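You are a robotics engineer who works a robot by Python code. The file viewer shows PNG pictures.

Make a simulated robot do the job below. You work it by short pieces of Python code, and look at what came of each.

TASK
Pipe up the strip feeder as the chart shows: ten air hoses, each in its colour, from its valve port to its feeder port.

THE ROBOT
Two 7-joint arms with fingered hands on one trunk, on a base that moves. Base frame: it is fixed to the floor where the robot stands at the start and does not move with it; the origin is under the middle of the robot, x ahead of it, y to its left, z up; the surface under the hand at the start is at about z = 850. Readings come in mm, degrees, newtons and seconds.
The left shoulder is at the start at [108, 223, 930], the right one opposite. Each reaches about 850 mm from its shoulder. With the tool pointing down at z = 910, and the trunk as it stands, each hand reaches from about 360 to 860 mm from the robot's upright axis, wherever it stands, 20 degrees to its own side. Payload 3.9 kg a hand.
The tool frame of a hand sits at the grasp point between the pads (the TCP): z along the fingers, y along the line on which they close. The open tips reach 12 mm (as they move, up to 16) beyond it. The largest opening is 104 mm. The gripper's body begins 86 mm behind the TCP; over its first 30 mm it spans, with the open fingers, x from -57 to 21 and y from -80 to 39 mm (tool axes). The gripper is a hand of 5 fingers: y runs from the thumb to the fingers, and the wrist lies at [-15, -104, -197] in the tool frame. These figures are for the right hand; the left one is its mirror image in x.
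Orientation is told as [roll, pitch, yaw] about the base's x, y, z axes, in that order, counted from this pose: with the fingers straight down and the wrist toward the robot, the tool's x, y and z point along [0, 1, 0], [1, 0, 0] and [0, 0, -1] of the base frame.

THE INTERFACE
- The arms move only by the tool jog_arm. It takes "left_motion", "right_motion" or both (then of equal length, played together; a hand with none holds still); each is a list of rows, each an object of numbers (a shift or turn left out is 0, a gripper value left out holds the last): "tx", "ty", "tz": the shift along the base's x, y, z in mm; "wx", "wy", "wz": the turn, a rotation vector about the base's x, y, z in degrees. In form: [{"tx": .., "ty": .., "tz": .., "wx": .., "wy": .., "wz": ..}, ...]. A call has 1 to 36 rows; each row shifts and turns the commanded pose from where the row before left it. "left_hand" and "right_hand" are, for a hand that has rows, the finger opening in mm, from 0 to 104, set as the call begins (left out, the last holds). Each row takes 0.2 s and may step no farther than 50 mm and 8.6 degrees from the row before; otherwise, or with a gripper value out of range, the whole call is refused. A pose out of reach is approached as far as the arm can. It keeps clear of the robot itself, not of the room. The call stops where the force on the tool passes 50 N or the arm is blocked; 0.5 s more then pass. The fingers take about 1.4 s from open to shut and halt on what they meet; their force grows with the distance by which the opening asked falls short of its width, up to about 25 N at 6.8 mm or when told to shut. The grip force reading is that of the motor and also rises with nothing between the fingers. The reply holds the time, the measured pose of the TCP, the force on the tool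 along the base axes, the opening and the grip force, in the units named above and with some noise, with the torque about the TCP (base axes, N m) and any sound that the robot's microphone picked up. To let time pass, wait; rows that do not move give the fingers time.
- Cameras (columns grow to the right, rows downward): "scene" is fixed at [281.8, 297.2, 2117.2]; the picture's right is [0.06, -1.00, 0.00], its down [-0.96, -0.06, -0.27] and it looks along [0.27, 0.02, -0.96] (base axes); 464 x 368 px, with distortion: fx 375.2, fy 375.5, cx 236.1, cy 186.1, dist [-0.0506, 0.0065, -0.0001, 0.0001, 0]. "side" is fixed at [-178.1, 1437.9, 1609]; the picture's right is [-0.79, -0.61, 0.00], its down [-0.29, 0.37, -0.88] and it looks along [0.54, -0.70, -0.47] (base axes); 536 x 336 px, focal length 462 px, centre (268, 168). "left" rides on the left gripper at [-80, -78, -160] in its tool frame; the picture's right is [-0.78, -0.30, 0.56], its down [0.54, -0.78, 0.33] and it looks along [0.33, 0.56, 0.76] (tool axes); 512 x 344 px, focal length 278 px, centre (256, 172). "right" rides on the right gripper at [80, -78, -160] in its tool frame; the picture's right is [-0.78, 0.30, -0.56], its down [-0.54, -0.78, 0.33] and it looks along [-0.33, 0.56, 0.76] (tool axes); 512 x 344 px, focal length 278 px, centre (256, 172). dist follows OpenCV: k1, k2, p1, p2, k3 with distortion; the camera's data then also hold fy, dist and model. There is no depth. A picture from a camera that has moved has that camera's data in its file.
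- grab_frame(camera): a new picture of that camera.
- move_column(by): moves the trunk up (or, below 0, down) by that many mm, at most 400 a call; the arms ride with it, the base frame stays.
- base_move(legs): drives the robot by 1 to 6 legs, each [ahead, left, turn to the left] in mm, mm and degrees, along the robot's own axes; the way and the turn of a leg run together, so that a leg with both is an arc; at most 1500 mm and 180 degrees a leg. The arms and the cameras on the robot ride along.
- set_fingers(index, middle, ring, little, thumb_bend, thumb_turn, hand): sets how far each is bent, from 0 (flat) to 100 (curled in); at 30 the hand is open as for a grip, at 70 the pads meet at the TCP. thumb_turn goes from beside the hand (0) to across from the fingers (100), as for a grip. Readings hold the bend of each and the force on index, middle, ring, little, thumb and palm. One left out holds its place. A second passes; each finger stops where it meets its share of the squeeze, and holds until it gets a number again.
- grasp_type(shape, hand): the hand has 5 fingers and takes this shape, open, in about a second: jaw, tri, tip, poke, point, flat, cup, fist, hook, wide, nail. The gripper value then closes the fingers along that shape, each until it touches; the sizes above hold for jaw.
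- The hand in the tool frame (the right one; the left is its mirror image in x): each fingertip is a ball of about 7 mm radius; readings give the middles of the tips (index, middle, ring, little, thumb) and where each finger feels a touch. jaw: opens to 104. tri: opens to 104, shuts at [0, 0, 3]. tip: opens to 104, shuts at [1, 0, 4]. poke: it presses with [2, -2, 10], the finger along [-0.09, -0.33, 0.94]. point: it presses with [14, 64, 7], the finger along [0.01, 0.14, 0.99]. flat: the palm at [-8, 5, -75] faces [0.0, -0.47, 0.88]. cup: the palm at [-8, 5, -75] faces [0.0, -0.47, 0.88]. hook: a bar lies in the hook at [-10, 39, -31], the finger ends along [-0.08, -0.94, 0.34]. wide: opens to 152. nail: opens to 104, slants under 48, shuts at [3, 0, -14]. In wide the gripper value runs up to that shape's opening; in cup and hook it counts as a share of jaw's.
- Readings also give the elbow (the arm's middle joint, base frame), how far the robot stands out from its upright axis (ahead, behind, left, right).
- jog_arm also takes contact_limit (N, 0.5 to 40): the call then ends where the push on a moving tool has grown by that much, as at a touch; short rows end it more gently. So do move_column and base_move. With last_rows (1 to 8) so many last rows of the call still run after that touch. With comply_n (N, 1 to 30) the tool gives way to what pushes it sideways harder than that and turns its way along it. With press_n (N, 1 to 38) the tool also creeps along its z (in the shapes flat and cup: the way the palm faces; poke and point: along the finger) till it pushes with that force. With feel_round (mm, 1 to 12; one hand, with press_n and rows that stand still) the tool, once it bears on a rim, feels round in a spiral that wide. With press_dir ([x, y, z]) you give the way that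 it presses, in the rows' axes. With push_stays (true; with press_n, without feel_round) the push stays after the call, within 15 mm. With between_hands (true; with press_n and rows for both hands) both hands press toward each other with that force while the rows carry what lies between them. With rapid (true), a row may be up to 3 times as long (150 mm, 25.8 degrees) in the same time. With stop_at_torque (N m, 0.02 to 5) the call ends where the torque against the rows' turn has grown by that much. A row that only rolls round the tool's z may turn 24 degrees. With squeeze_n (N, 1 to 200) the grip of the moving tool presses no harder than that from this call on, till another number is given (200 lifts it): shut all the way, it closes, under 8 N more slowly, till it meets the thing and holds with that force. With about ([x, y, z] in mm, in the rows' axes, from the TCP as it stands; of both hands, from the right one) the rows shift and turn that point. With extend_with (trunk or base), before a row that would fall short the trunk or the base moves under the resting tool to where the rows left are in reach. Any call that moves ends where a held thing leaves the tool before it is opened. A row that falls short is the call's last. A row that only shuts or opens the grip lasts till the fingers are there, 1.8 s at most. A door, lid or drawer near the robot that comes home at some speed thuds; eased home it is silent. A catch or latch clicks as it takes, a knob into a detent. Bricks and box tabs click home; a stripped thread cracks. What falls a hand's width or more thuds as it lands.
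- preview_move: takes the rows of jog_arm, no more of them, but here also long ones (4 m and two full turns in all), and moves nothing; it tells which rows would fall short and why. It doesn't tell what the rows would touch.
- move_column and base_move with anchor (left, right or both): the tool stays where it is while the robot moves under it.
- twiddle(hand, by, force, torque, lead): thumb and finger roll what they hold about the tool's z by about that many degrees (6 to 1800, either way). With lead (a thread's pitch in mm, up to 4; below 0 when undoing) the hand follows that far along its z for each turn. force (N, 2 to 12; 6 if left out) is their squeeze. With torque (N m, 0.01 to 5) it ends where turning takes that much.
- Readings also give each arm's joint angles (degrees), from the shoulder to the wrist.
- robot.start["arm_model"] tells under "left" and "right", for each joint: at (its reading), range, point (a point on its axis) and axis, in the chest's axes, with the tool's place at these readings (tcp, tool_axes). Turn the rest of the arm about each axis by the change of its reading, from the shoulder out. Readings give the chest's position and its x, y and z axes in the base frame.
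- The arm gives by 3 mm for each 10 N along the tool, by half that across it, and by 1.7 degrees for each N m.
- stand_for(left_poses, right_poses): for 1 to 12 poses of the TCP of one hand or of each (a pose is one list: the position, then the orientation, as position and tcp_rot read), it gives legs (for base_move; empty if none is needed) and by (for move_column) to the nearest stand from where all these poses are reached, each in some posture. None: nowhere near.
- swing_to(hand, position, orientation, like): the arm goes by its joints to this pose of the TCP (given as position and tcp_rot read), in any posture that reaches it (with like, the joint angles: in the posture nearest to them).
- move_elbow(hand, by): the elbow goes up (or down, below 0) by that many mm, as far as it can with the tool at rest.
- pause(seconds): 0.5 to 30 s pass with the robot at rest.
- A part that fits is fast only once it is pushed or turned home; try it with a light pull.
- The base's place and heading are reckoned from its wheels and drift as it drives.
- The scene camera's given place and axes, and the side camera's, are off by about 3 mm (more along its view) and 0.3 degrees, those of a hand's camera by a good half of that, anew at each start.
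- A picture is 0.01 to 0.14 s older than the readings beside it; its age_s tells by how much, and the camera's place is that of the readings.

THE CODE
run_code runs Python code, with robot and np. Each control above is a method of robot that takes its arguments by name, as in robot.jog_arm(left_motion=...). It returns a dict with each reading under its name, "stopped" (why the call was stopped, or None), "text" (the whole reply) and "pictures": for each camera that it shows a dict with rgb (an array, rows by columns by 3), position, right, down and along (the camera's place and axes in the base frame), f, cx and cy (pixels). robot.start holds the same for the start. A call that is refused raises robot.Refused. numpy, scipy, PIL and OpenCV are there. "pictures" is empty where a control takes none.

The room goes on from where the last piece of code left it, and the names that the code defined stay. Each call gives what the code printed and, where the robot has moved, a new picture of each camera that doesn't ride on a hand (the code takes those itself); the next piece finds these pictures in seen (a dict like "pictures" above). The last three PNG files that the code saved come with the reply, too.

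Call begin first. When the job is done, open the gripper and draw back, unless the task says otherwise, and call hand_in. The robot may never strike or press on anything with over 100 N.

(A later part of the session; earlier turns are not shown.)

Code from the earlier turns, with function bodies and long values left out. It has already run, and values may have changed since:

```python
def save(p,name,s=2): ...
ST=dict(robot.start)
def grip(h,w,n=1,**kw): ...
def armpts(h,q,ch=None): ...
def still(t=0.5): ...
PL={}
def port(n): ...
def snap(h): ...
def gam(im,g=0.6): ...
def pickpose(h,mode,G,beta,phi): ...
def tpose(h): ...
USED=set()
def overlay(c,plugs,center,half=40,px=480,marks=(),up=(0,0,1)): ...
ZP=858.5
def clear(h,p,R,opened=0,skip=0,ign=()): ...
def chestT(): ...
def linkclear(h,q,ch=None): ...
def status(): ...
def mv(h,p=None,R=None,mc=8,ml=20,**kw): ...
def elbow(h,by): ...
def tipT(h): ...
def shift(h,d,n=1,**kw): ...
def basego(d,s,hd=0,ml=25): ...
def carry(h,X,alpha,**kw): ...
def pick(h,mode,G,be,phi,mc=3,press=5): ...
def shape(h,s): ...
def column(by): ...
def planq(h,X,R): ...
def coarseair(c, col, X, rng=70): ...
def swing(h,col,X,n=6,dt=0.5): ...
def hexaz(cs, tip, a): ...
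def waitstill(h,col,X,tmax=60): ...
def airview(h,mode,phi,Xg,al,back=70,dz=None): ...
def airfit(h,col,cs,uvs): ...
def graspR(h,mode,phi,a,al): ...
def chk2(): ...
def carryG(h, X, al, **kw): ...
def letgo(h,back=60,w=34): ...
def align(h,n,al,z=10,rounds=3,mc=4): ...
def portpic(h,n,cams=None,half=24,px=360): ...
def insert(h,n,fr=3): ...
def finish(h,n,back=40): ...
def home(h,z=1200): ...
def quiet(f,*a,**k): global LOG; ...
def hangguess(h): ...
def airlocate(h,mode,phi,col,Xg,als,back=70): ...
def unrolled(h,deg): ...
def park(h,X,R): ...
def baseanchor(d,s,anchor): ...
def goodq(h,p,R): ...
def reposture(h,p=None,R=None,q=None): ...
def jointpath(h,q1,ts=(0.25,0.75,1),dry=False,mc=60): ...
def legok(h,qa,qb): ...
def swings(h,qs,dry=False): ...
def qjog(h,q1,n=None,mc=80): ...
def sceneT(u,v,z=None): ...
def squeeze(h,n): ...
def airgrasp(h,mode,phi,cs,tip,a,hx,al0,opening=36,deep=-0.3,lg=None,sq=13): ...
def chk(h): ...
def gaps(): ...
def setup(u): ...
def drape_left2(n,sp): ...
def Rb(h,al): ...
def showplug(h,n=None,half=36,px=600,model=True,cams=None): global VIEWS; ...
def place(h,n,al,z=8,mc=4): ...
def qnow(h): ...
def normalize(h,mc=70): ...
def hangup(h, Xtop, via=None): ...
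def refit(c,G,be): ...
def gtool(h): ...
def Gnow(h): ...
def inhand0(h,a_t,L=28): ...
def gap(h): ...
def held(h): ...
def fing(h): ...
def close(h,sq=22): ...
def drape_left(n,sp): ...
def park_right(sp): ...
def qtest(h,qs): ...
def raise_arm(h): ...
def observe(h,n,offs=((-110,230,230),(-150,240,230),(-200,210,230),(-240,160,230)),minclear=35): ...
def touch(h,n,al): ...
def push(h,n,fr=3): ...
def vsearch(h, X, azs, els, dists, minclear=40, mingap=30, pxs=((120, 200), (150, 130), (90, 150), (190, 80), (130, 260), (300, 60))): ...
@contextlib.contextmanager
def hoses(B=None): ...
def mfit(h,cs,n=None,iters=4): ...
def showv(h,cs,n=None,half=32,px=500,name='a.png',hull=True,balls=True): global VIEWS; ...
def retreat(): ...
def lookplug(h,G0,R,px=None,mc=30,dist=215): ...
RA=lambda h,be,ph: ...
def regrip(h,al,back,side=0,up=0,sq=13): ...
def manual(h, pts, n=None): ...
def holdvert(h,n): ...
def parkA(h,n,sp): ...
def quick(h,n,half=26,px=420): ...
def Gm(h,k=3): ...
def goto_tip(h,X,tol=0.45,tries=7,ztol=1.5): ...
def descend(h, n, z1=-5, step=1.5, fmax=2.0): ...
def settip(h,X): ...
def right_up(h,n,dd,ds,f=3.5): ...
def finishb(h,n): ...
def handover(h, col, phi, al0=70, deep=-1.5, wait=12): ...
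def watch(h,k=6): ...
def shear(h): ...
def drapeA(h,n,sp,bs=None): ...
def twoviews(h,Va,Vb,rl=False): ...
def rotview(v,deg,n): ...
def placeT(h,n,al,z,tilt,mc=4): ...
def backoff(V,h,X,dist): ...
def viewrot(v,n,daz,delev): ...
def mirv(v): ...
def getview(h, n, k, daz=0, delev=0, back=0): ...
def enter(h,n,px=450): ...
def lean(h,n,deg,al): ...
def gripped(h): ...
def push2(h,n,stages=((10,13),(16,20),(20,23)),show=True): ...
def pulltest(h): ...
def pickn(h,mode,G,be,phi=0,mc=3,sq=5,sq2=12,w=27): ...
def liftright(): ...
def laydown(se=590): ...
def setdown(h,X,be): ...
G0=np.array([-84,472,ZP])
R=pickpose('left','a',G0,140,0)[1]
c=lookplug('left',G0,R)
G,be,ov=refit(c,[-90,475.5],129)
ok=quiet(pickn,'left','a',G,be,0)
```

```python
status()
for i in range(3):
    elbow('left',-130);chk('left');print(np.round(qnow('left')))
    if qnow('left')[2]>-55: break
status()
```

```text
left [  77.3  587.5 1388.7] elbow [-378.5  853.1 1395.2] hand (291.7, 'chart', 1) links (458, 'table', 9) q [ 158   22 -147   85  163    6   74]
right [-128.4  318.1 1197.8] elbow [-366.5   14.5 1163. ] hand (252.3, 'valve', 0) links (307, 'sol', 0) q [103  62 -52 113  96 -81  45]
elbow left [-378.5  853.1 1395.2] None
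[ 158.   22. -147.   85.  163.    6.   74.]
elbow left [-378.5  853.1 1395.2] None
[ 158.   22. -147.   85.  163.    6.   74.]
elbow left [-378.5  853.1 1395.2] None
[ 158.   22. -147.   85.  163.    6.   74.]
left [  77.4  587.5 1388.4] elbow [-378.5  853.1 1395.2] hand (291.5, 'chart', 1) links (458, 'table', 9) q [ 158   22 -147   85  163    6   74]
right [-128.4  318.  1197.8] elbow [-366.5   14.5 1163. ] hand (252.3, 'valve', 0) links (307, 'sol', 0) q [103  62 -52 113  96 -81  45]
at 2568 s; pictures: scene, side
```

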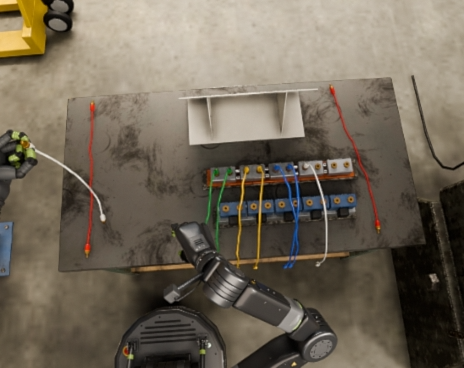

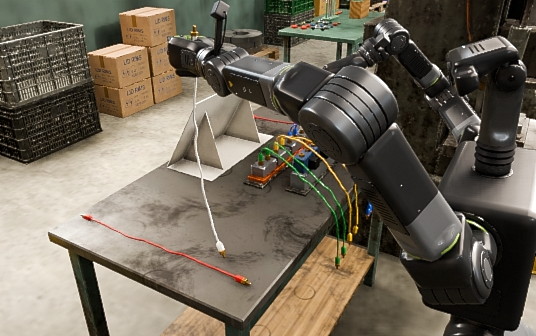

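```python
ch=chestT()
for q in ([158,22,-147,85,163,6,74],[158,22,-140,85,150,-20,74],[155,25,-135,85,140,-40,74],[150,30,-120,85,130,-55,80],[135,35,-90,85,100,-65,90],[115,32,-55,88,65,-70,105],[107,29,-30,92,46,-78,119]):
    X,R,sh,el,wr=armpts('left',q,ch);print(q,X,'x',np.round(R[:,0],2).tolist(),'z',np.round(R[:,2],2).tolist(),el)
```

```text
[158, 22, -147, 85, 163, 6, 74] [  75.9  588.  1386.1] x [-0.01, 0.03, -1.0] z [0.44, -0.9, -0.03] [-375.7  853.7 1395.6]
[158, 22, -140, 85, 150, -20, 74] [  25.2  540.7 1316.7] x [-0.18, 0.4, -0.9] z [0.22, -0.87, -0.44] [-376.7  851.9 1396.9]
[155, 25, -135, 85, 140, -40, 74] [  -2.3  566.8 1250.8] x [-0.32, 0.63, -0.71] z [0.06, -0.73, -0.68] [-366.6  866.8 1384.3]
[150, 30, -120, 85, 130, -55, 80] [ -40.   562.4 1258.7] x [-0.35, 0.68, -0.65] z [-0.04, -0.7, -0.71] [-354.1  889.9 1363. ]
[135, 35, -90, 85, 100, -65, 90] [ -24.4  567.7 1315.2] x [-0.21, 0.65, -0.73] z [0.14, -0.72, -0.68] [-315.2  912.7 1309.5]
[115, 32, -55, 88, 65, -70, 105] [  -0.2  578.4 1410.9] x [-0.05, 0.36, -0.93] z [0.42, -0.84, -0.35] [-263.6  901.  1238.8]
[107, 29, -30, 92, 46, -78, 119] [ -27.  662. 1510.] x [0.04, -0.07, -1.0] z [0.57, -0.82, 0.08] [-247.3  891.4 1207.7]
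at 2568 s; pictures: none, as the robot has not moved
```

```python
qjog('left',[160,22,-140,85,150,-20,74],6);chk('left')
qjog('left',[160,25,-132,85,140,-42,76],6);chk('left')
for i in range(2):
    elbow('left',-110);chk('left');print(np.round(qnow('left')))
status()
```

```text
qjog [ 160.   22. -140.   85.  150.  -20.   74.] -> [ 157.   25. -134.   85.  136.  -23.   84.]
qjog [ 160.   25. -132.   85.  140.  -42.   76.] -> [ 154.   29. -121.   85.  128.  -48.   83.]
elbow left [-276.8  902.9 1266.2] None
[122.  32. -72.  85.  91. -75.  94.]
elbow left [-204.9  783.1 1156.7] None
[  96.    8.  -21.   85.   51. -110.   82.]
left [ -29.5  551.2 1305.7] elbow [-204.9  783.1 1156.7] hand (370.3, 'chart', 2) links (244, 'table', 0) q [  96    8  -21   85   51 -110   82]
right [-130.9  318.1 1198.8] elbow [-373.1   11.8 1167.1] hand (254.0, 'valve', 0) links (311, 'sol', 0) q [104  63 -54 113  96 -80  45]
at 2576 s; pictures: scene, side
```

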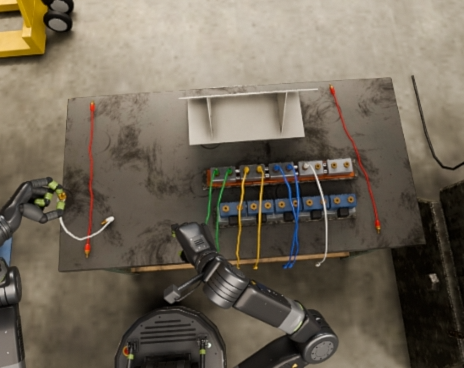

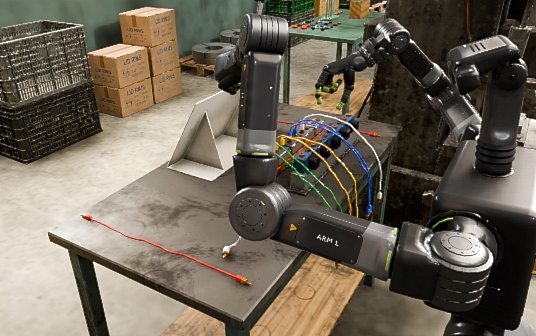

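```python
planq('left',[20,600,1410],RA('left',-62,88));chk('left');print(np.round(qnow('left')))
cs,tip,a,hx,ims=handover('right','white',37)
save(np.hstack(ims),'a.png',1);status()
```

```text
[ 88.  12. -18.  94.  34. -78. 103.]
  air G [-35.4 681.1 986.5] axis [-0.01, -0.0, -1.0] tri [0.3, 0.3] hex 36 (4.3)
left [ -33.   675.2 1511. ] elbow [-218.   837.1 1184.5] hand (428.9, 'chart', 1) links (279, 'table', 0) q [102  17 -12  93  35 -88 107]
right [-74.8 620.8 954. ] elbow [-255.6  262.8  940.8] hand (92.6, 'table', 0) links (78, 'table', 0) q [ 59   9 -70 115   1 -95 130]
at 2620 s; pictures: scene, side, a.png
```

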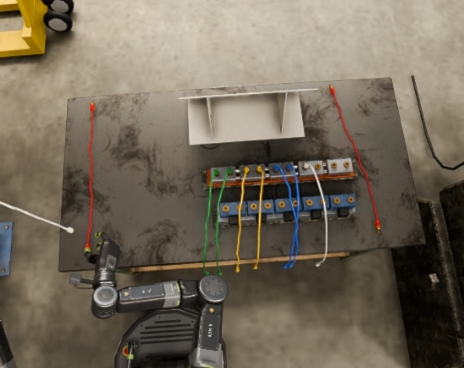

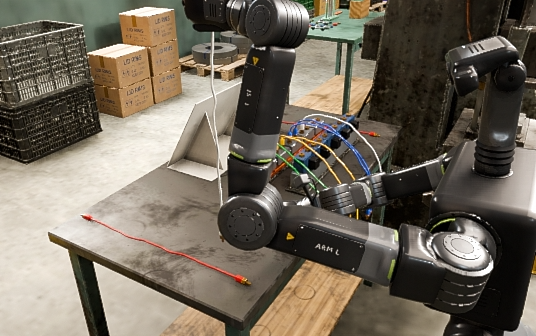

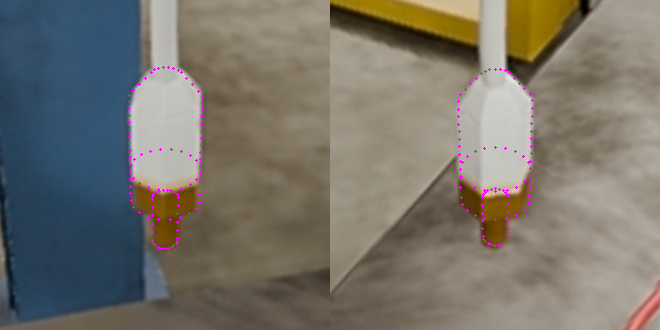

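```python
ok,ims2=airgrasp('right','b',37,cs,tip,a,hx,75,deep=-0.3,lg=29.5,sq=11)
print(ok);still(1.5);fing('right');c=snap('right');showv('right',[c],None,half=28,px=420)
```

```text
al 66 correction [-1.3  1.2 -0.5]
  gap 23.7 gf 11.6 ff [10.5, 0.0, 0.0, 0.0, 10.5, 0.0] tips [1.0, 10.4, 4.3]  [-0.7, -13.2, 2.8] G [-37.5 682.1 986.3] F [0.5, 0.6, -0.9]
True
  gap 23.7 gf 10.6 ff [10.6, 0.0, 0.0, 0.0, 10.6, 0.0] tips [1.0, 10.4, 4.3]  [-0.7, -13.2, 2.8] G [-37.5 682.1 986.3] F [0.0, 0.9, -0.6]
at 2633 s; pictures: scene, side, a.png
```

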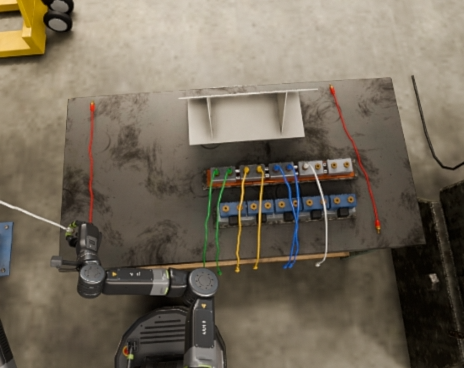

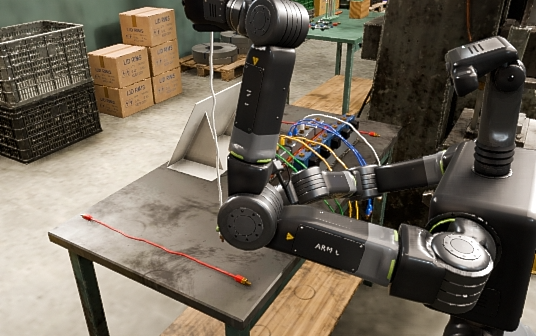

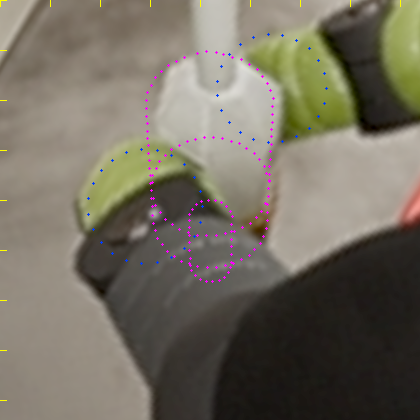

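```python
n='C';sp=-165;h='right'
drapeA(h,n,sp,bs=40);parkA(h,n,sp)
HOSEBOX={'h1':([-60,-200,851],[150,300,995]),'h2':([-190,-220,700],[-60,340,940])}
carry(h,PL[n]+[0,0,20],88,step=12);chk(h)
Va,Vb=getview(h,n,0,0,8,10),getview(h,n,1,0,0,15)
cs3=twoviews(h,Va,Vb,rl=True);showv(h,cs3,n,hull=False,balls=False,half=36);gaps();print(shear(h));status()
```

```text
base [-589.9   51.2   -0.2] up 171.0
[[-0.4, 23.8, 1.9], [-0.4, 23.8, 1.9], [-0.4, 23.8, 1.9], [-0.4, 23.8, 1.9], [-0.4, 23.8, 1.9], [-0.4, 23.8, 1.9]]
  gaps 51.4 0.1 24.2 11.1
reloc B C 5 A B C shift [-1.22, 5.93, -0.08] max err 2.8 med 0.6
  anchor left B C  [0.75, 0.23, -1.0, 0.04, 0.1, 0.08] rms 0.06
  anchor left 5 A B C  [-0.27, -0.16, 0.24, -0.0, 0.07, 0.06] rms 0.08
  anchor right none
  gaps 51.4 0.0 23.8 10.9
[ 3.6 23.5  1.3]
left [ 121.2  -53.7 1059. ] elbow [-229.1  237.2 1145.5] hand (92.7, 'plugE', 5) links (161, 'valve', 7) q [ 97  -1 -85  61  30 -55  25]
right [ 137.4 -130.   971. ] elbow [-276.2 -310.1 1027.1] hand (37.3, 'plugD', 5) links (69, 'valve', 6) q [ 71  26 -38  48  86 -56  19]
at 2676 s; pictures: scene, side, a.png
```

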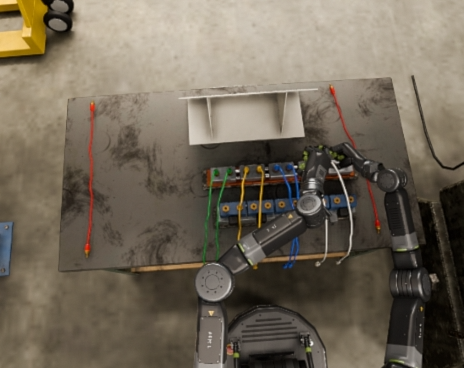

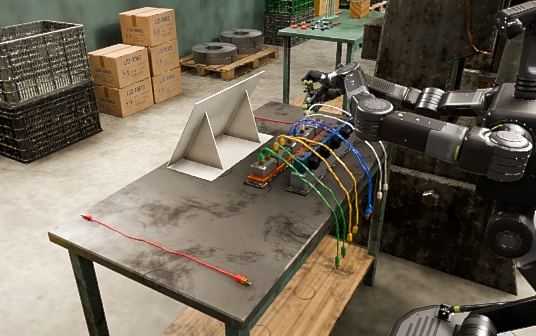

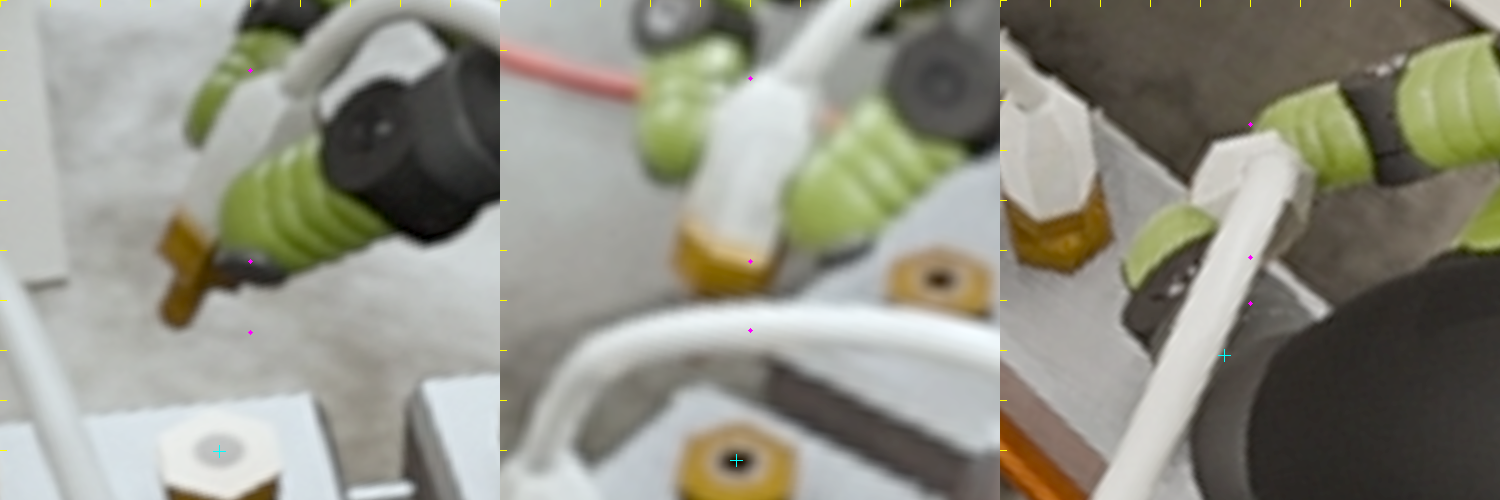

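```python
manual(h,[(0,175,316),(44.6,286,90),(None,724,262),(44.6,776,80)],n)
placeT(h,n,88,6,7)
Vb=getview(h,n,1,0,-4,20)
cs3=twoviews(h,Va,Vb);showv(h,cs3,n,balls=False,half=32,hull=False);gaps();print(shear(h),tipT(h)-PL[n]);status()
```

```text
tip [ 4.   5.8 23.5] tilt d 7.2 s 19.3 | phi 56.5 L 29.9 off [ 0.9 -0.9  0.7] res [0.2, 0.9, -0.2, -0.7, -1.1, 1.4, -0.1]
  centred [-0.6 -0.7  5.8] 1
  gaps 51.4 0.1 23.0 10.7
[ 3.2 22.7  1.7] [-0.1 -0.7  6.1]
left [ 111.7  -12.  1089.3] elbow [-231.8  299.1 1162.1] hand (125.2, 'plugE', 0) links (198, 'valve', 4) q [ 99   9 -75  53  98 -52 -85]
right [ 137.1 -129.5  955.8] elbow [-266.3 -308.8 1049. ] hand (25.7, 'feeder', 0) links (83, 'valve', 6) q [ 77  25 -48  51  71 -60  39]
at 2685 s; pictures: scene, side, a.png
```

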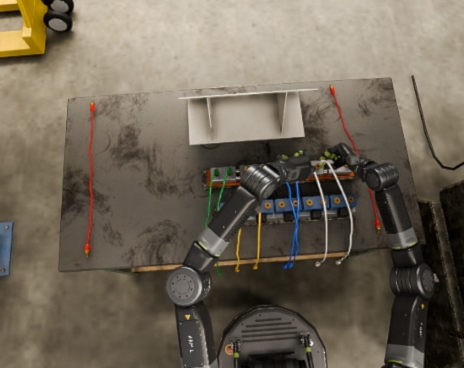

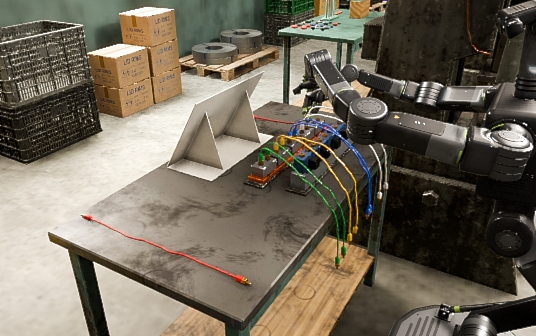

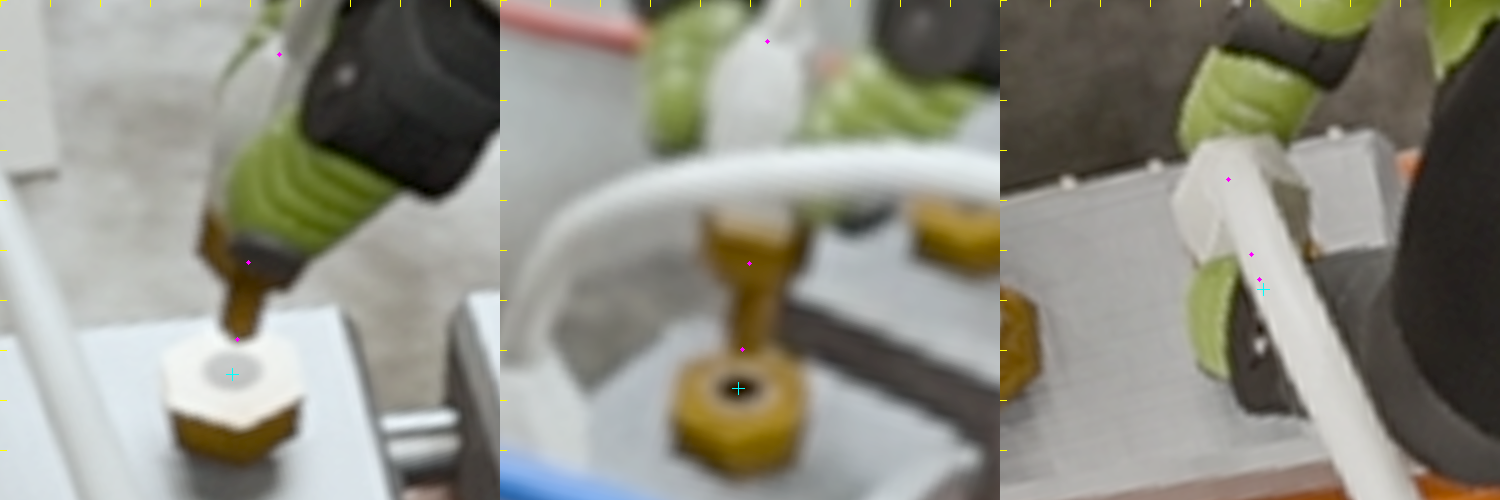

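```python
manual(h,[(0,239,335),(None,270,100),(0,750,345),(None,757,100)],n)
enter(h,n)
```

```text
tip [-1.2 -0.8  7.5] tilt d -3.1 s 6.7 | phi 56.3 L 28.7 off [1.1 0.3 0.7] res [-0.1, 0.6, 0.0, -0.2, -0.5, 0.0]
  centred [-0.5 -0.3  3.4] 3
  touch tip [ 0.7 -0.9 -1. ] G [ 1.4 -5.5 27.3] [-1.6, -0.9, 1.5] [ 3.4 23.1  1.7]
at 2690 s; pictures: scene, side, a.png
```

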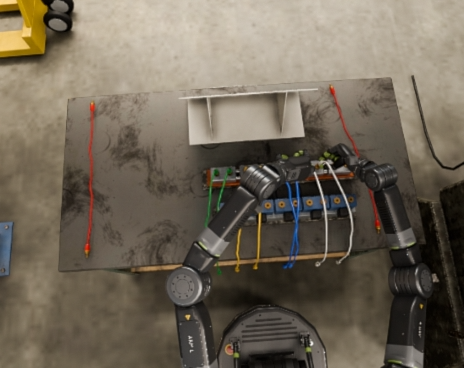

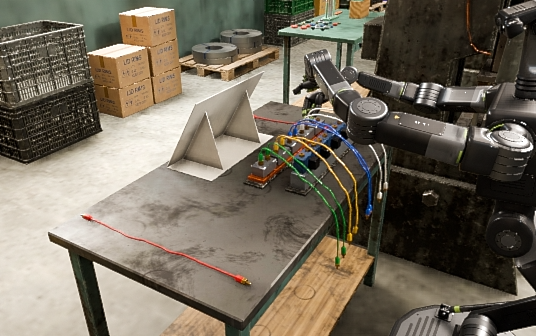

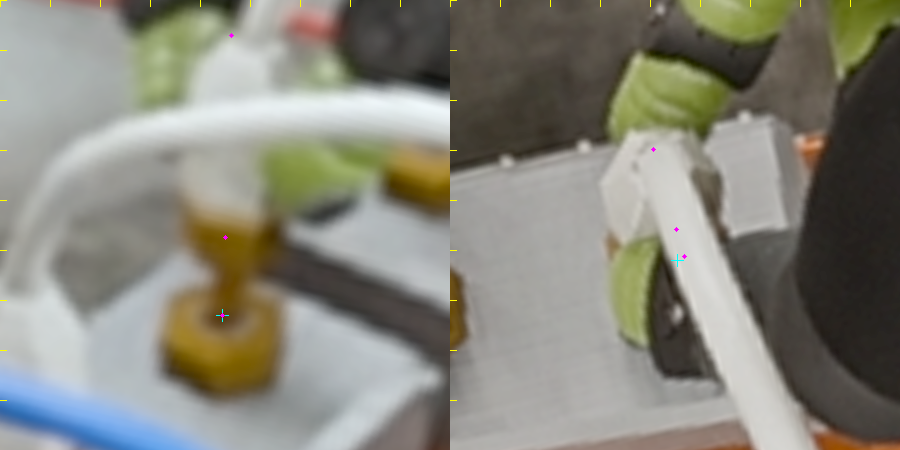

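```python
right_up(h,n,-1.8,4.4);print(shear(h),'G',Gnow(h)-PL[n],'tip',tipT(h)-PL[n],ST[h+'_force'])
cs3=twoviews(h,Va,Vb);showv(h,cs3[:2],n,balls=False,half=32,hull=False,px=450);print(shear(h),'G',Gnow(h)-PL[n],ST[h+'_force'])
```

```text
[ 3.4 23.1  1.7] G [ 0.1 -2.3 26.9] tip [-0.5  2.3 -1.4] [-0.2, 0.0, 3.4]
[ 3.4 23.1  1.7] G [ 0.  -2.3 26.6] [1.4, -0.3, 3.4]
at 2696 s; pictures: scene, side, a.png
```

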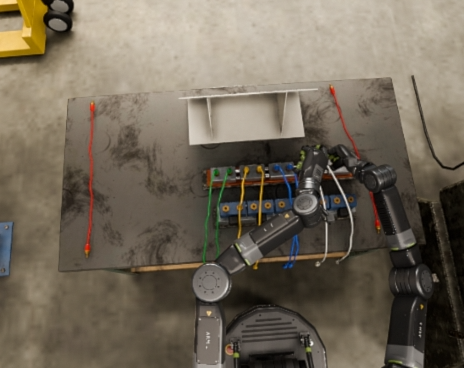

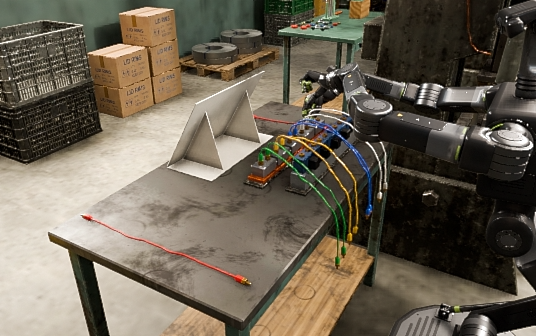

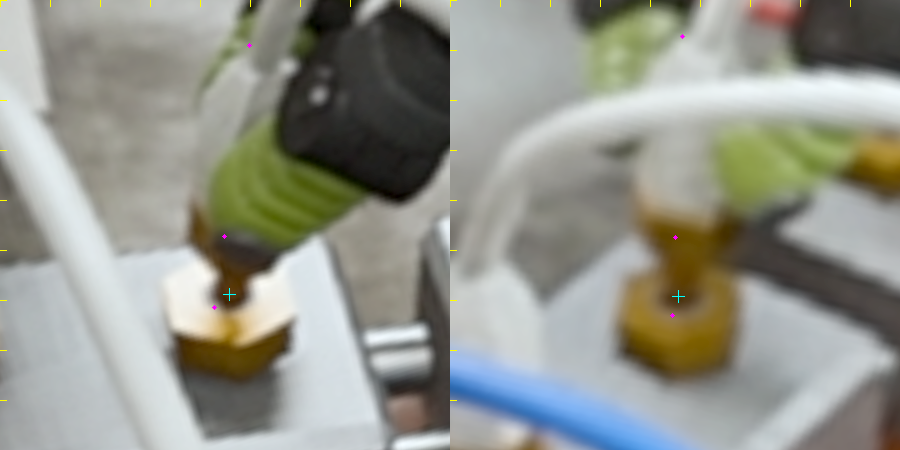

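```python
right_up(h,n,0.5,2.2,f=6);holdvert(h,n);print(tipT(h)-PL[n],Gnow(h)-PL[n],ST[h+'_force'])
if tipT(h)[2]-PL[n][2]<-2.5:
    lean(h,n,5,88);print(push2(h,n))
else: quick(h,n)
```

```text
[ 0.   0.  -3.4] [ 0.4 -0.7 24.9] [-0.9, -1.3, 3.0]
  lean phi 44.7 G [ 0.8 -1.  24.6] [-0.3, -1.9, 4.0] [ 3.4 23.1  1.7]
  press 10 [-0.3  0.5 -7.1] [-0.1, -2.5, 8.1] [ 1.9 22.7  2. ]
  >> heard: snap
  press 16 [ -0.1   0.6 -13. ] [0.7, -1.4, 11.5] [ 2.  22.   1.5]
  G [ 0.3  0.  16.2]
True
at 2703 s; pictures: scene, side, a.png
```

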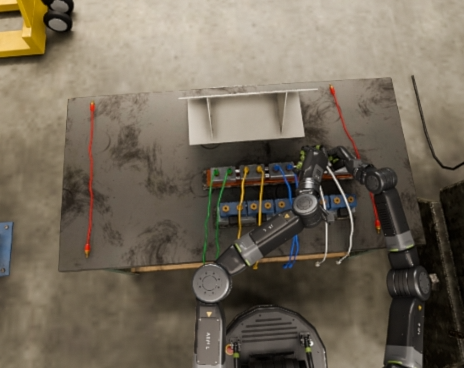

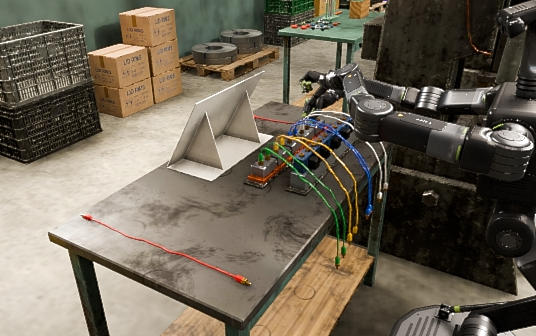

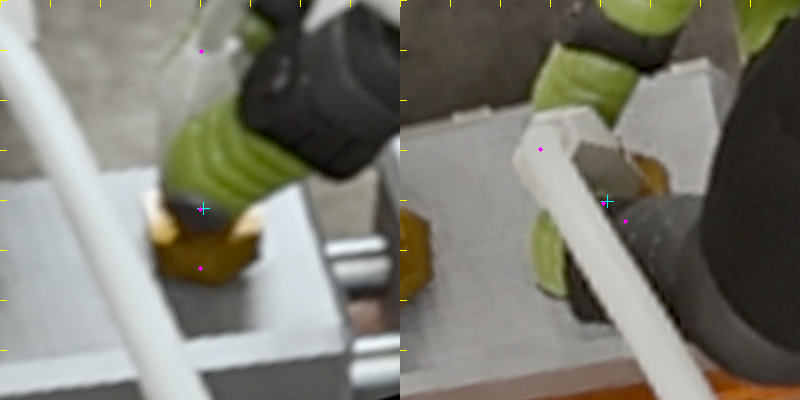

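```python
finishb(h,n)
c=snap('left');save(gam(overlay(c,[],port(n)+[0,10,20],half=90,px=450)['ov'],0.8),'b.png',1);print(USED)
retreat();basego(-580,105,0)
shape('right','nail');grip('right',27,2)
G0=np.array([-66,-315,ZP]);R=pickpose('right','a',G0,182,0)[1]
mv('right',[-60,-220,1130],pickpose('right','a',G0,135,0)[1],ml=60)
mv('right',[-40,-290,1060],R,ml=60);status()
c=lookplug('right',G0,R);status()
```

```text
pull F -4.9 dz 1.0
{'D', 'K', 'E', 'C', 'F', 'J', 'H', 'G'}
base [-579.8  100.5   -0.2] up 176.0
left [-147.5  305.3 1201.7] elbow [-383.3  611.2 1162.5] hand (256.0, 'valve', 0) links (320, 'table', 0) q [ 98  62 -48 114  95 -83  46]
right [ -37.6 -288.9 1058.3] elbow [-294.7 -330.1 1149.3] hand (86.7, 'valve', 0) links (162, 'wheel', 5) q [  94   42  -51   39   99 -116  -85]
left [-147.1  305.1 1201.1] elbow [-382.4  608.6 1160.5] hand (255.2, 'valve', 0) links (321, 'table', 0) q [ 97  62 -47 114  94 -83  46]
right [ -30.2 -304.2  974.6] elbow [-306.1 -341.6 1129.6] hand (41.8, 'valve', 1) links (167, 'wheel', 5) q [  91   46  -70   38  112 -104  -93]
at 2734 s; pictures: scene, side, b.png, a.png
```

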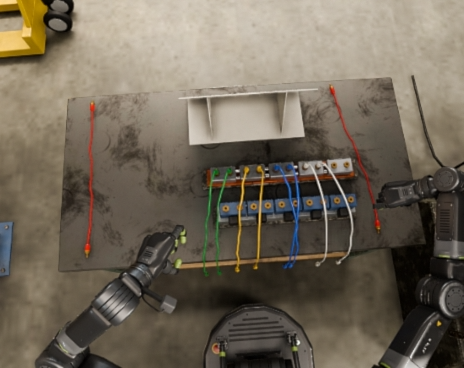

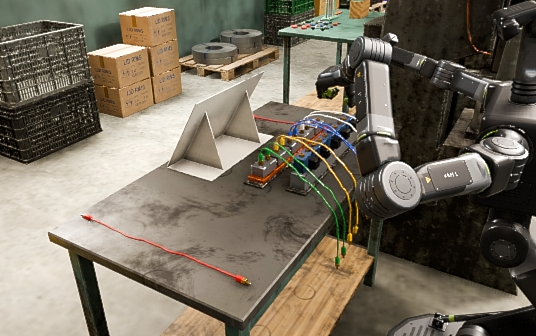

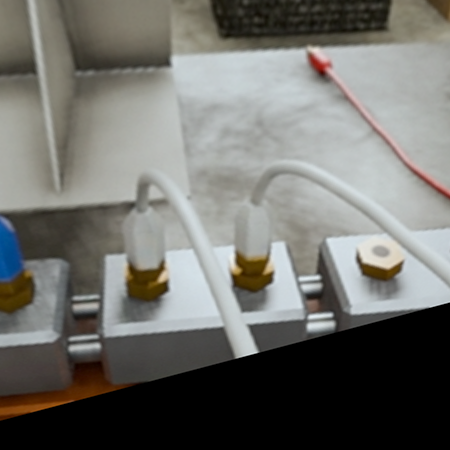

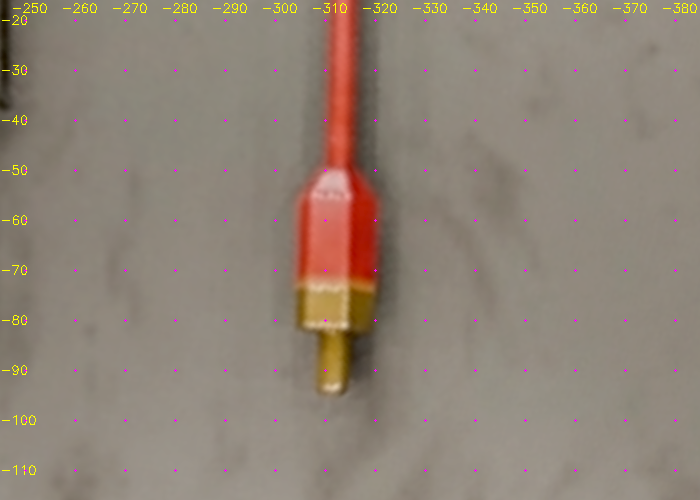

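```python
G,be,ov=refit(c,[-65,-312],179)
ok=quiet(pickn,'right','a',G,be,0);print(ok);print(LOG[-300:])
if ok:
    for X_,be_,ph in (([-65,-320,930],165,8),([-40,-330,1030],120,25),([10,-330,1160],75,50),([30,-325,1290],50,75),([30,-325,1380],42,90),([20,-315,1450],42,92),([30,-290,1540],45,95),([20,-220,1600],50,100)):
        planq('right',X_,RA('right',be_,ph));chk('right');print(linkclear('right',qnow('right')),clear('right',*tpose('right')))
    still(4)
```

```text
G [ -64.3 -312.3  858.5] beta -182.3
True
0.5, -1.3, 4.1]
  gap 26.6 gf 5.2 ff [4.4, 0.0, 0.0, 0.1, 4.2, 0.1] tips [3.2, 11.3, -13.5]  [2.7, -15.2, -15.3] G [ -63.5 -314.3  881. ] F [-0.1, 0.1, -0.7]
  gap 24.7 gf 12.7 ff [9.8, 0.1, 0.0, 0.1, 9.8, 0.0] tips [4.0, 10.3, -14.9]  [1.2, -14.2, -15.3] G [ -63.3 -314.6  881.6] F [0.2, 0.5, -0.8]

(141, 'guard', 0) (50.9, 'table', 0)
(100, 'wheel', 6) (87.7, 'valve', 0)
(76, 'wheel', 7) (75.8, 'wheel', 22)
(84, 'guard', 0) (118.8, 'wheel', 22)
(94, 'guard', 0) (144.5, 'wheel', 22)
(110, 'wheel', 0) (154.3, 'wheel', 22)
(154, 'wheel', 0) (170.3, 'wheel', 22)
(196, 'wheel', 0) (227.5, 'wheel', 22)
at 2764 s; pictures: scene, side
```

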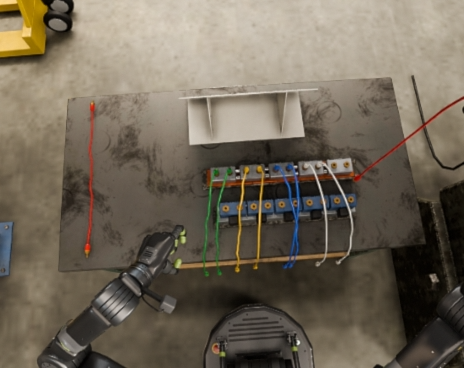

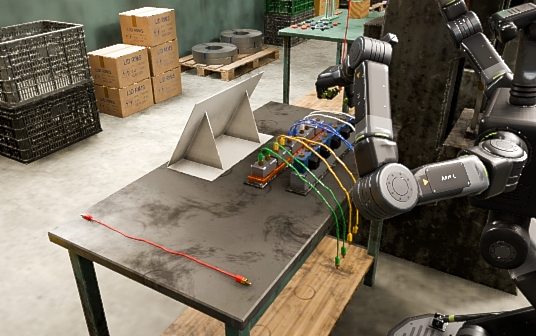

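```python
basego(-580,700,0);basego(-480,720,0);chk('right')
planq('right',[200,570,1460],RA('right',60,90));chk('right');still(7)
for X_,be_,ph in (([205,575,1402],60,90),([140,555,1375],62,88),([90,535,1310],70,82),([40,515,1220],85,70),([-10,495,1120],115,50),([-50,475,1020],150,28),([-85,455,930],180,8)):
    planq('right',X_,RA('right',be_,ph));chk('right')
status()
```

```text
base [-582.9  692.2    0.2] up 173.0
base [-479.4  721.1   -0.2] up 173.0
left [ -51.   927.5 1202.1] elbow [-283.6 1226.8 1157.6] hand (370.1, 'table', 5) links (255, 'pillar', 0) q [ 99  61 -46 113  95 -84  46]
right [-80.9 456.  917.5] elbow [-304.8  209.8 1071.3] hand (54.6, 'table', 0) links (128, 'valve', 6) q [ 69  65 -60 101 116 -84 -55]
at 2794 s; pictures: scene, side
```

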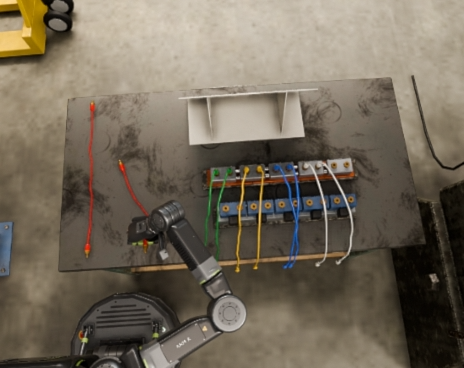

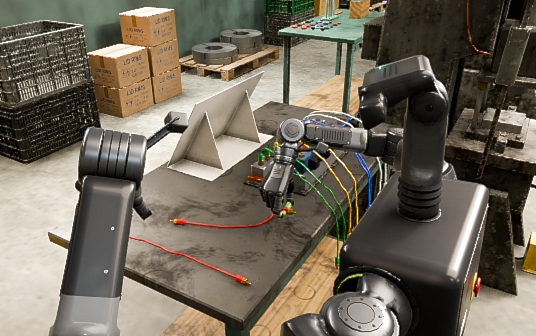

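```python
setdown('right',[-95,450],190)
c=snap('right');save(gam(c['rgb']),'a.png',1.2)
mv('right',tpose('right')[0]+[0,0,170]);home('right');basego(-560,520,0);shape('right','tip');grip('right',36,2)
sc=robot.grab_frame(camera='scene')['pictures']['scene'];save(sc['rgb'][85:275,60:230],'b.png',3)
```

```text
True [-96.7 451.8 857.6]
base [-562.5  518.6    0.3] up 171.0
at 2813 s; pictures: scene, side, a.png, b.png
```

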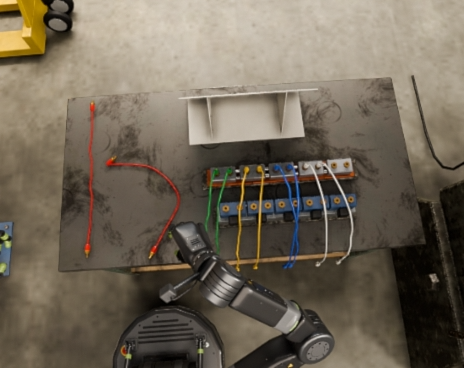

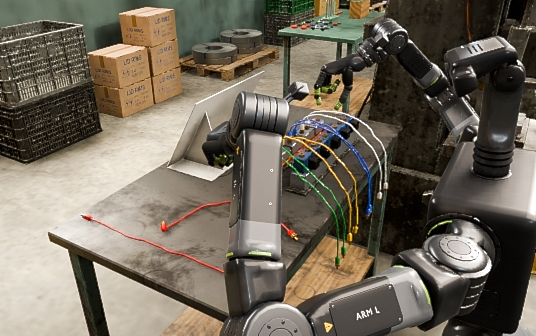

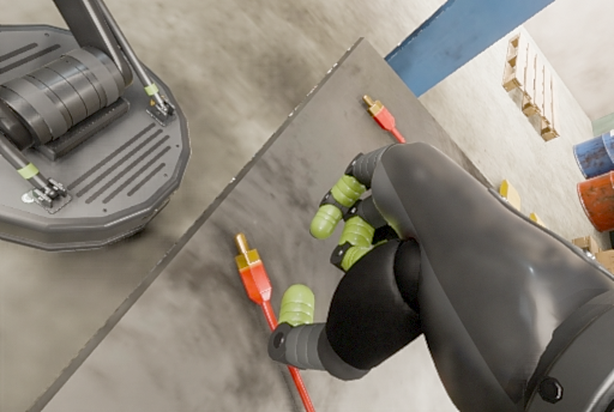

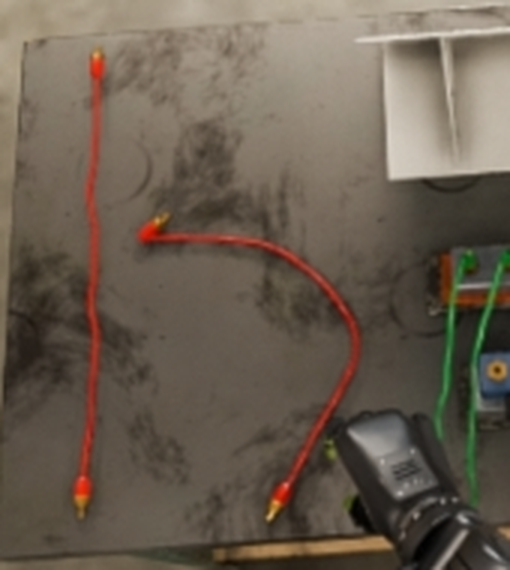

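```python
basego(-540,450,0)
G0=sceneT(154,249);print(G0);R=pickpose('left','a',G0,152,0)[1]
mv('left',[-60,540,1120],pickpose('left','a',G0,205,0)[1]);c=lookplug('left',G0,R);status()
```

```text
base [-536.7  448.7    0.2] up 171.0
[-96.3 447.2 858.5]
left t 2820.7 p [441.0, 530.9, 907.6] rpy [0.3, -0.2, -110.7] F [0.7, -1.4, -0.2] w 35.7 gf 0.0 q [76.8, 10.0, -64.3, 71.2, 98.5, -86.4, -60.6] stop None
   err 4.1 mm 0.4 deg
left [-66.6 397.  907.8] elbow [-195.   715.6 1038.3] hand (44.9, 'table', 0) links (127, 'table', 0) q [ 77  10 -64  71  98 -86 -61]
right [-108.4  246.9 1200.2] elbow [-349.5  -59.2 1168.1] hand (232.0, 'valve', 0) links (293, 'sol', 0) q [104  64 -54 113  97 -80  45]
at 2821 s; pictures: scene, side, a.png
```

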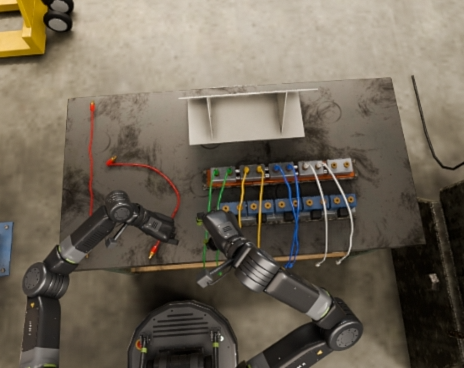

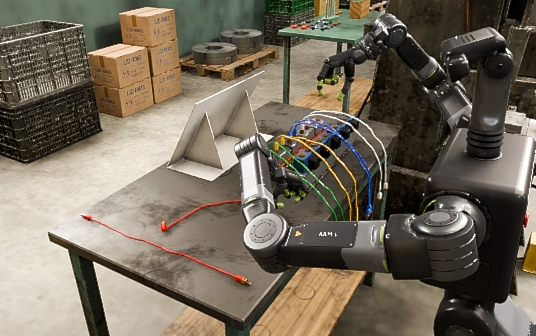

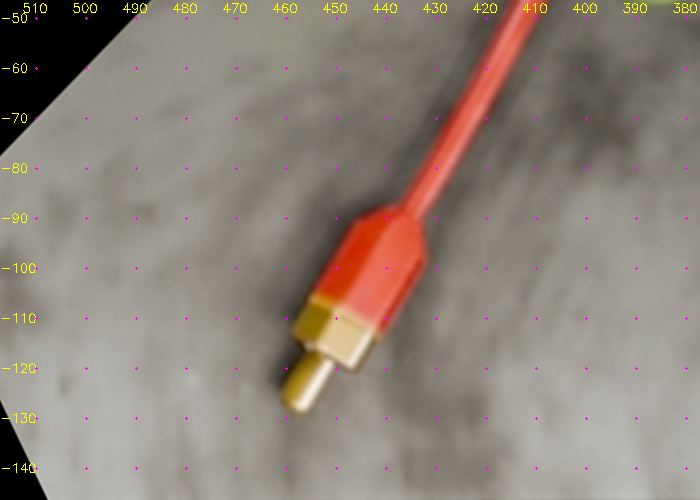

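```python
G,be,ov=refit(c,[-102,443],150)
ok=quiet(pickn,'left','a',G,be,0);print(ok);print(LOG[-300:])
if ok:
    for X_,be_,ph in (([-95,460,920],170,5),([-60,510,1020],215,25),([0,550,1150],260,55),([50,570,1300],287,82),([60,580,1420],298,90)):
        planq('left',X_,RA('left',be_,ph));chk('left')
        if qnow('left')[2]<-68: elbow('left',-60)
        print(np.round(qnow('left')))
    basego(-560,530,0)
    cs,tip,a,hx,ims=handover('right','red',37)
    save(np.hstack(ims),'a.png',1);status()
```

```text
G [-101.8  443.4  858.5] beta 148.8
True
-0.2, 3.5]
  gap 26.3 gf 4.7 ff [3.9, 0.0, 0.0, 0.0, 3.7, 0.0] tips [-4.2, 12.3, -13.8]  [-3.2, -14.0, -14.7] G [-102.5  445.5  880.1] F [0.3, 0.2, -0.8]
  gap 23.7 gf 11.9 ff [10.3, 0.0, 0.0, 0.0, 10.1, 0.0] tips [-5.0, 9.8, -12.9]  [-2.1, -13.6, -14.8] G [-102.   446.1  879.5] F [-0.8, -0.2, 0.2]

[ 72.  23. -62.  89.  96. -82. -40.]
[ 78.  34. -55.  92.  98. -78.   6.]
left t 2838.4 p [489.0, 685.3, 1137.6] rpy [-55.0, -0.3, -2.9] F [0.1, 0.4, -0.7] w 8.4 gf 11.9 q [79.2, 44.8, -46.8, 96.3, 94.1, -61.2, 54.8] stop None
   err 4.0 mm 0.3 deg
[ 79.  45. -47.  96.  94. -61.  55.]
[ 87.  42. -44.  98.  67. -50. 102.]
[ 99.  35. -43.  90.  54. -58. 116.]
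base [-564.   530.2    0.2] up 173.0
  air G [-39.5 690.3 989.3] axis [0.01, -0.0, -1.0] tri [0.5, 0.5] hex 8 (2.7)
left [ -34.6  683.6 1514.4] elbow [-274.9  938.3 1226. ] hand (431.2, 'chart', 1) links (360, 'table', 8) q [112  36 -40  93  52 -72 124]
right [-81.8 628.4 958.1] elbow [-257.6  272.8  947.1] hand (96.7, 'table', 0) links (82, 'table', 0) q [ 59  10 -70 117   1 -96 130]
at 2887 s; pictures: scene, side, a.png
```

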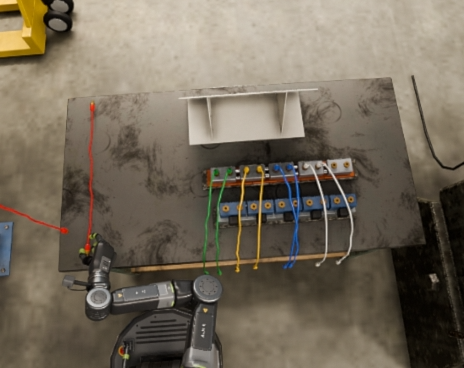

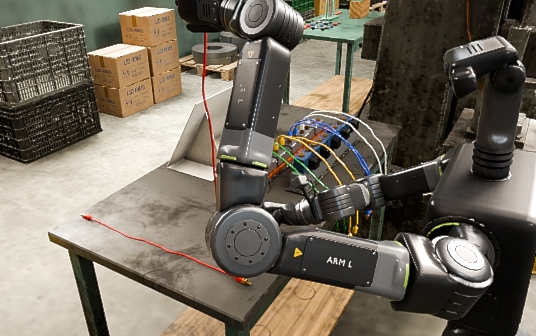

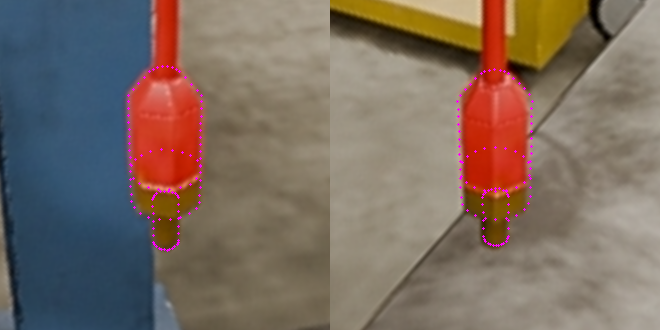

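```python
ok,ims2=airgrasp('right','b',37,cs,tip,a,hx,80,deep=-0.3,lg=29.5,sq=11)
print(ok);still(1.5);fing('right');c=snap('right');showv('right',[c],None,half=28,px=420)
```

```text
al 98 correction [-1.4 -0.3 -0.8]
  gap 22.4 gf 11.1 ff [10.2, 0.1, 0.0, 0.1, 10.1, 0.1] tips [1.4, 8.8, 4.2]  [-0.1, -13.5, 2.5] G [-42.6 689.6 990.1] F [-0.6, -0.4, 0.4]
True
  gap 22.4 gf 11.2 ff [10.2, 0.1, 0.1, 0.1, 10.1, 0.1] tips [1.4, 8.8, 4.2]  [-0.1, -13.5, 2.5] G [-42.6 689.6 990.1] F [-0.4, -0.3, 0.2]
at 2899 s; pictures: scene, side, a.png
```

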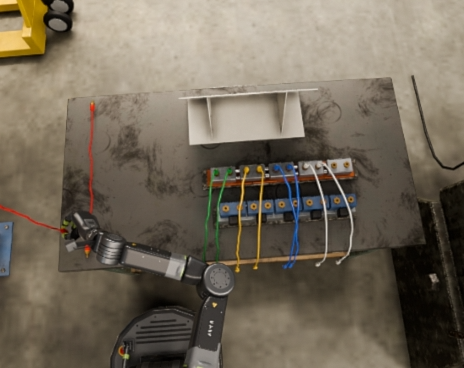

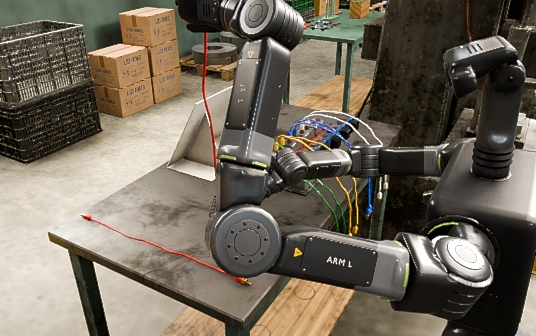

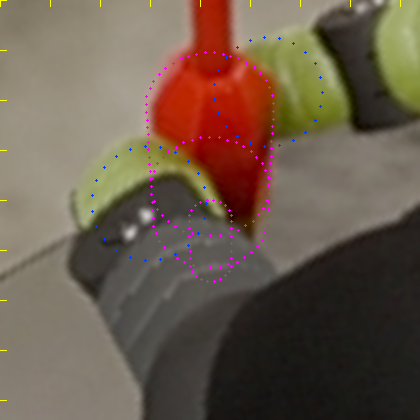

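```python
n='B';sp=-235;h='right'
drapeA(h,n,sp,bs=0);status();parkA(h,n,sp)
HOSEBOX={'h1':([-60,-260,851],[150,300,995]),'h2':([-190,-280,700],[-60,340,940])}
carry(h,PL[n]+[0,0,20],88,step=12);chk(h)
Va,Vb=getview(h,n,0,0,8,10),getview(h,n,1,0,-4,20)
cs3=twoviews(h,Va,Vb,rl=True);showv(h,cs3,n,hull=False,balls=False,half=36);gaps();print(shear(h));status()
```

```text
base [-588.3    1.7    0.1] up 173.0
left t 2910.1 p [484.3, -38.3, 1429.6] rpy [-69.9, -0.1, 22.2] F [0.6, -0.4, -0.2] w 8.0 gf 11.9 q [120.8, 0.8, -53.4, 73.7, 57.9, -74.5, 117.1] stop None
   err 4.5 mm 0.2 deg
[[1.2, 23.4, 3.3], [1.0, 23.2, 0.9], [1.0, 23.2, 0.9], [1.0, 23.2, 0.9], [-0.1, 22.8, 1.0], [-0.1, 22.8, 1.0]]
left [-243.  -243.1  906.3] elbow [-240.   138.1 1122.4] hand (94.9, 'table', 0) links (179, 'sol', 0) q [ 94 -12 -93  95  55 -69  57]
right [ 137.9 -179.3 1002.1] elbow [-272.7 -368.7 1056.7] hand (59.0, 'plugC', 5) links (125, 'valve', 6) q [ 78  29 -48  47  95 -54  20]
  gaps 51.5 0.1 23.6 10.9
reloc A B 4 B shift [-1.47, -4.01, -0.1] max err 0.8 med 0.2
  anchor left A B  [-0.23, 0.01, -0.01, 0.06, -0.01, 0.09] rms 0.11
  anchor left 4 B  [0.35, 0.23, 0.24, 0.15, -0.1, 0.03] rms 0.06
  anchor right none
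  gaps 51.5 0.1 23.1 11.1
[ 0.7 23.1  0.7]
left [ 124.1  -99.6 1056.9] elbow [-230.   188.3 1148.5] hand (89.4, 'plugD', 5) links (160, 'valve', 7) q [ 98  -3 -87  58  32 -54  26]
right [ 140.  -176.3  967.5] elbow [-269.8 -360.2 1040.1] hand (38.2, 'plugC', 5) links (102, 'valve', 6) q [ 74  28 -46  45  96 -53  17]
at 2941 s; pictures: scene, side, a.png
```

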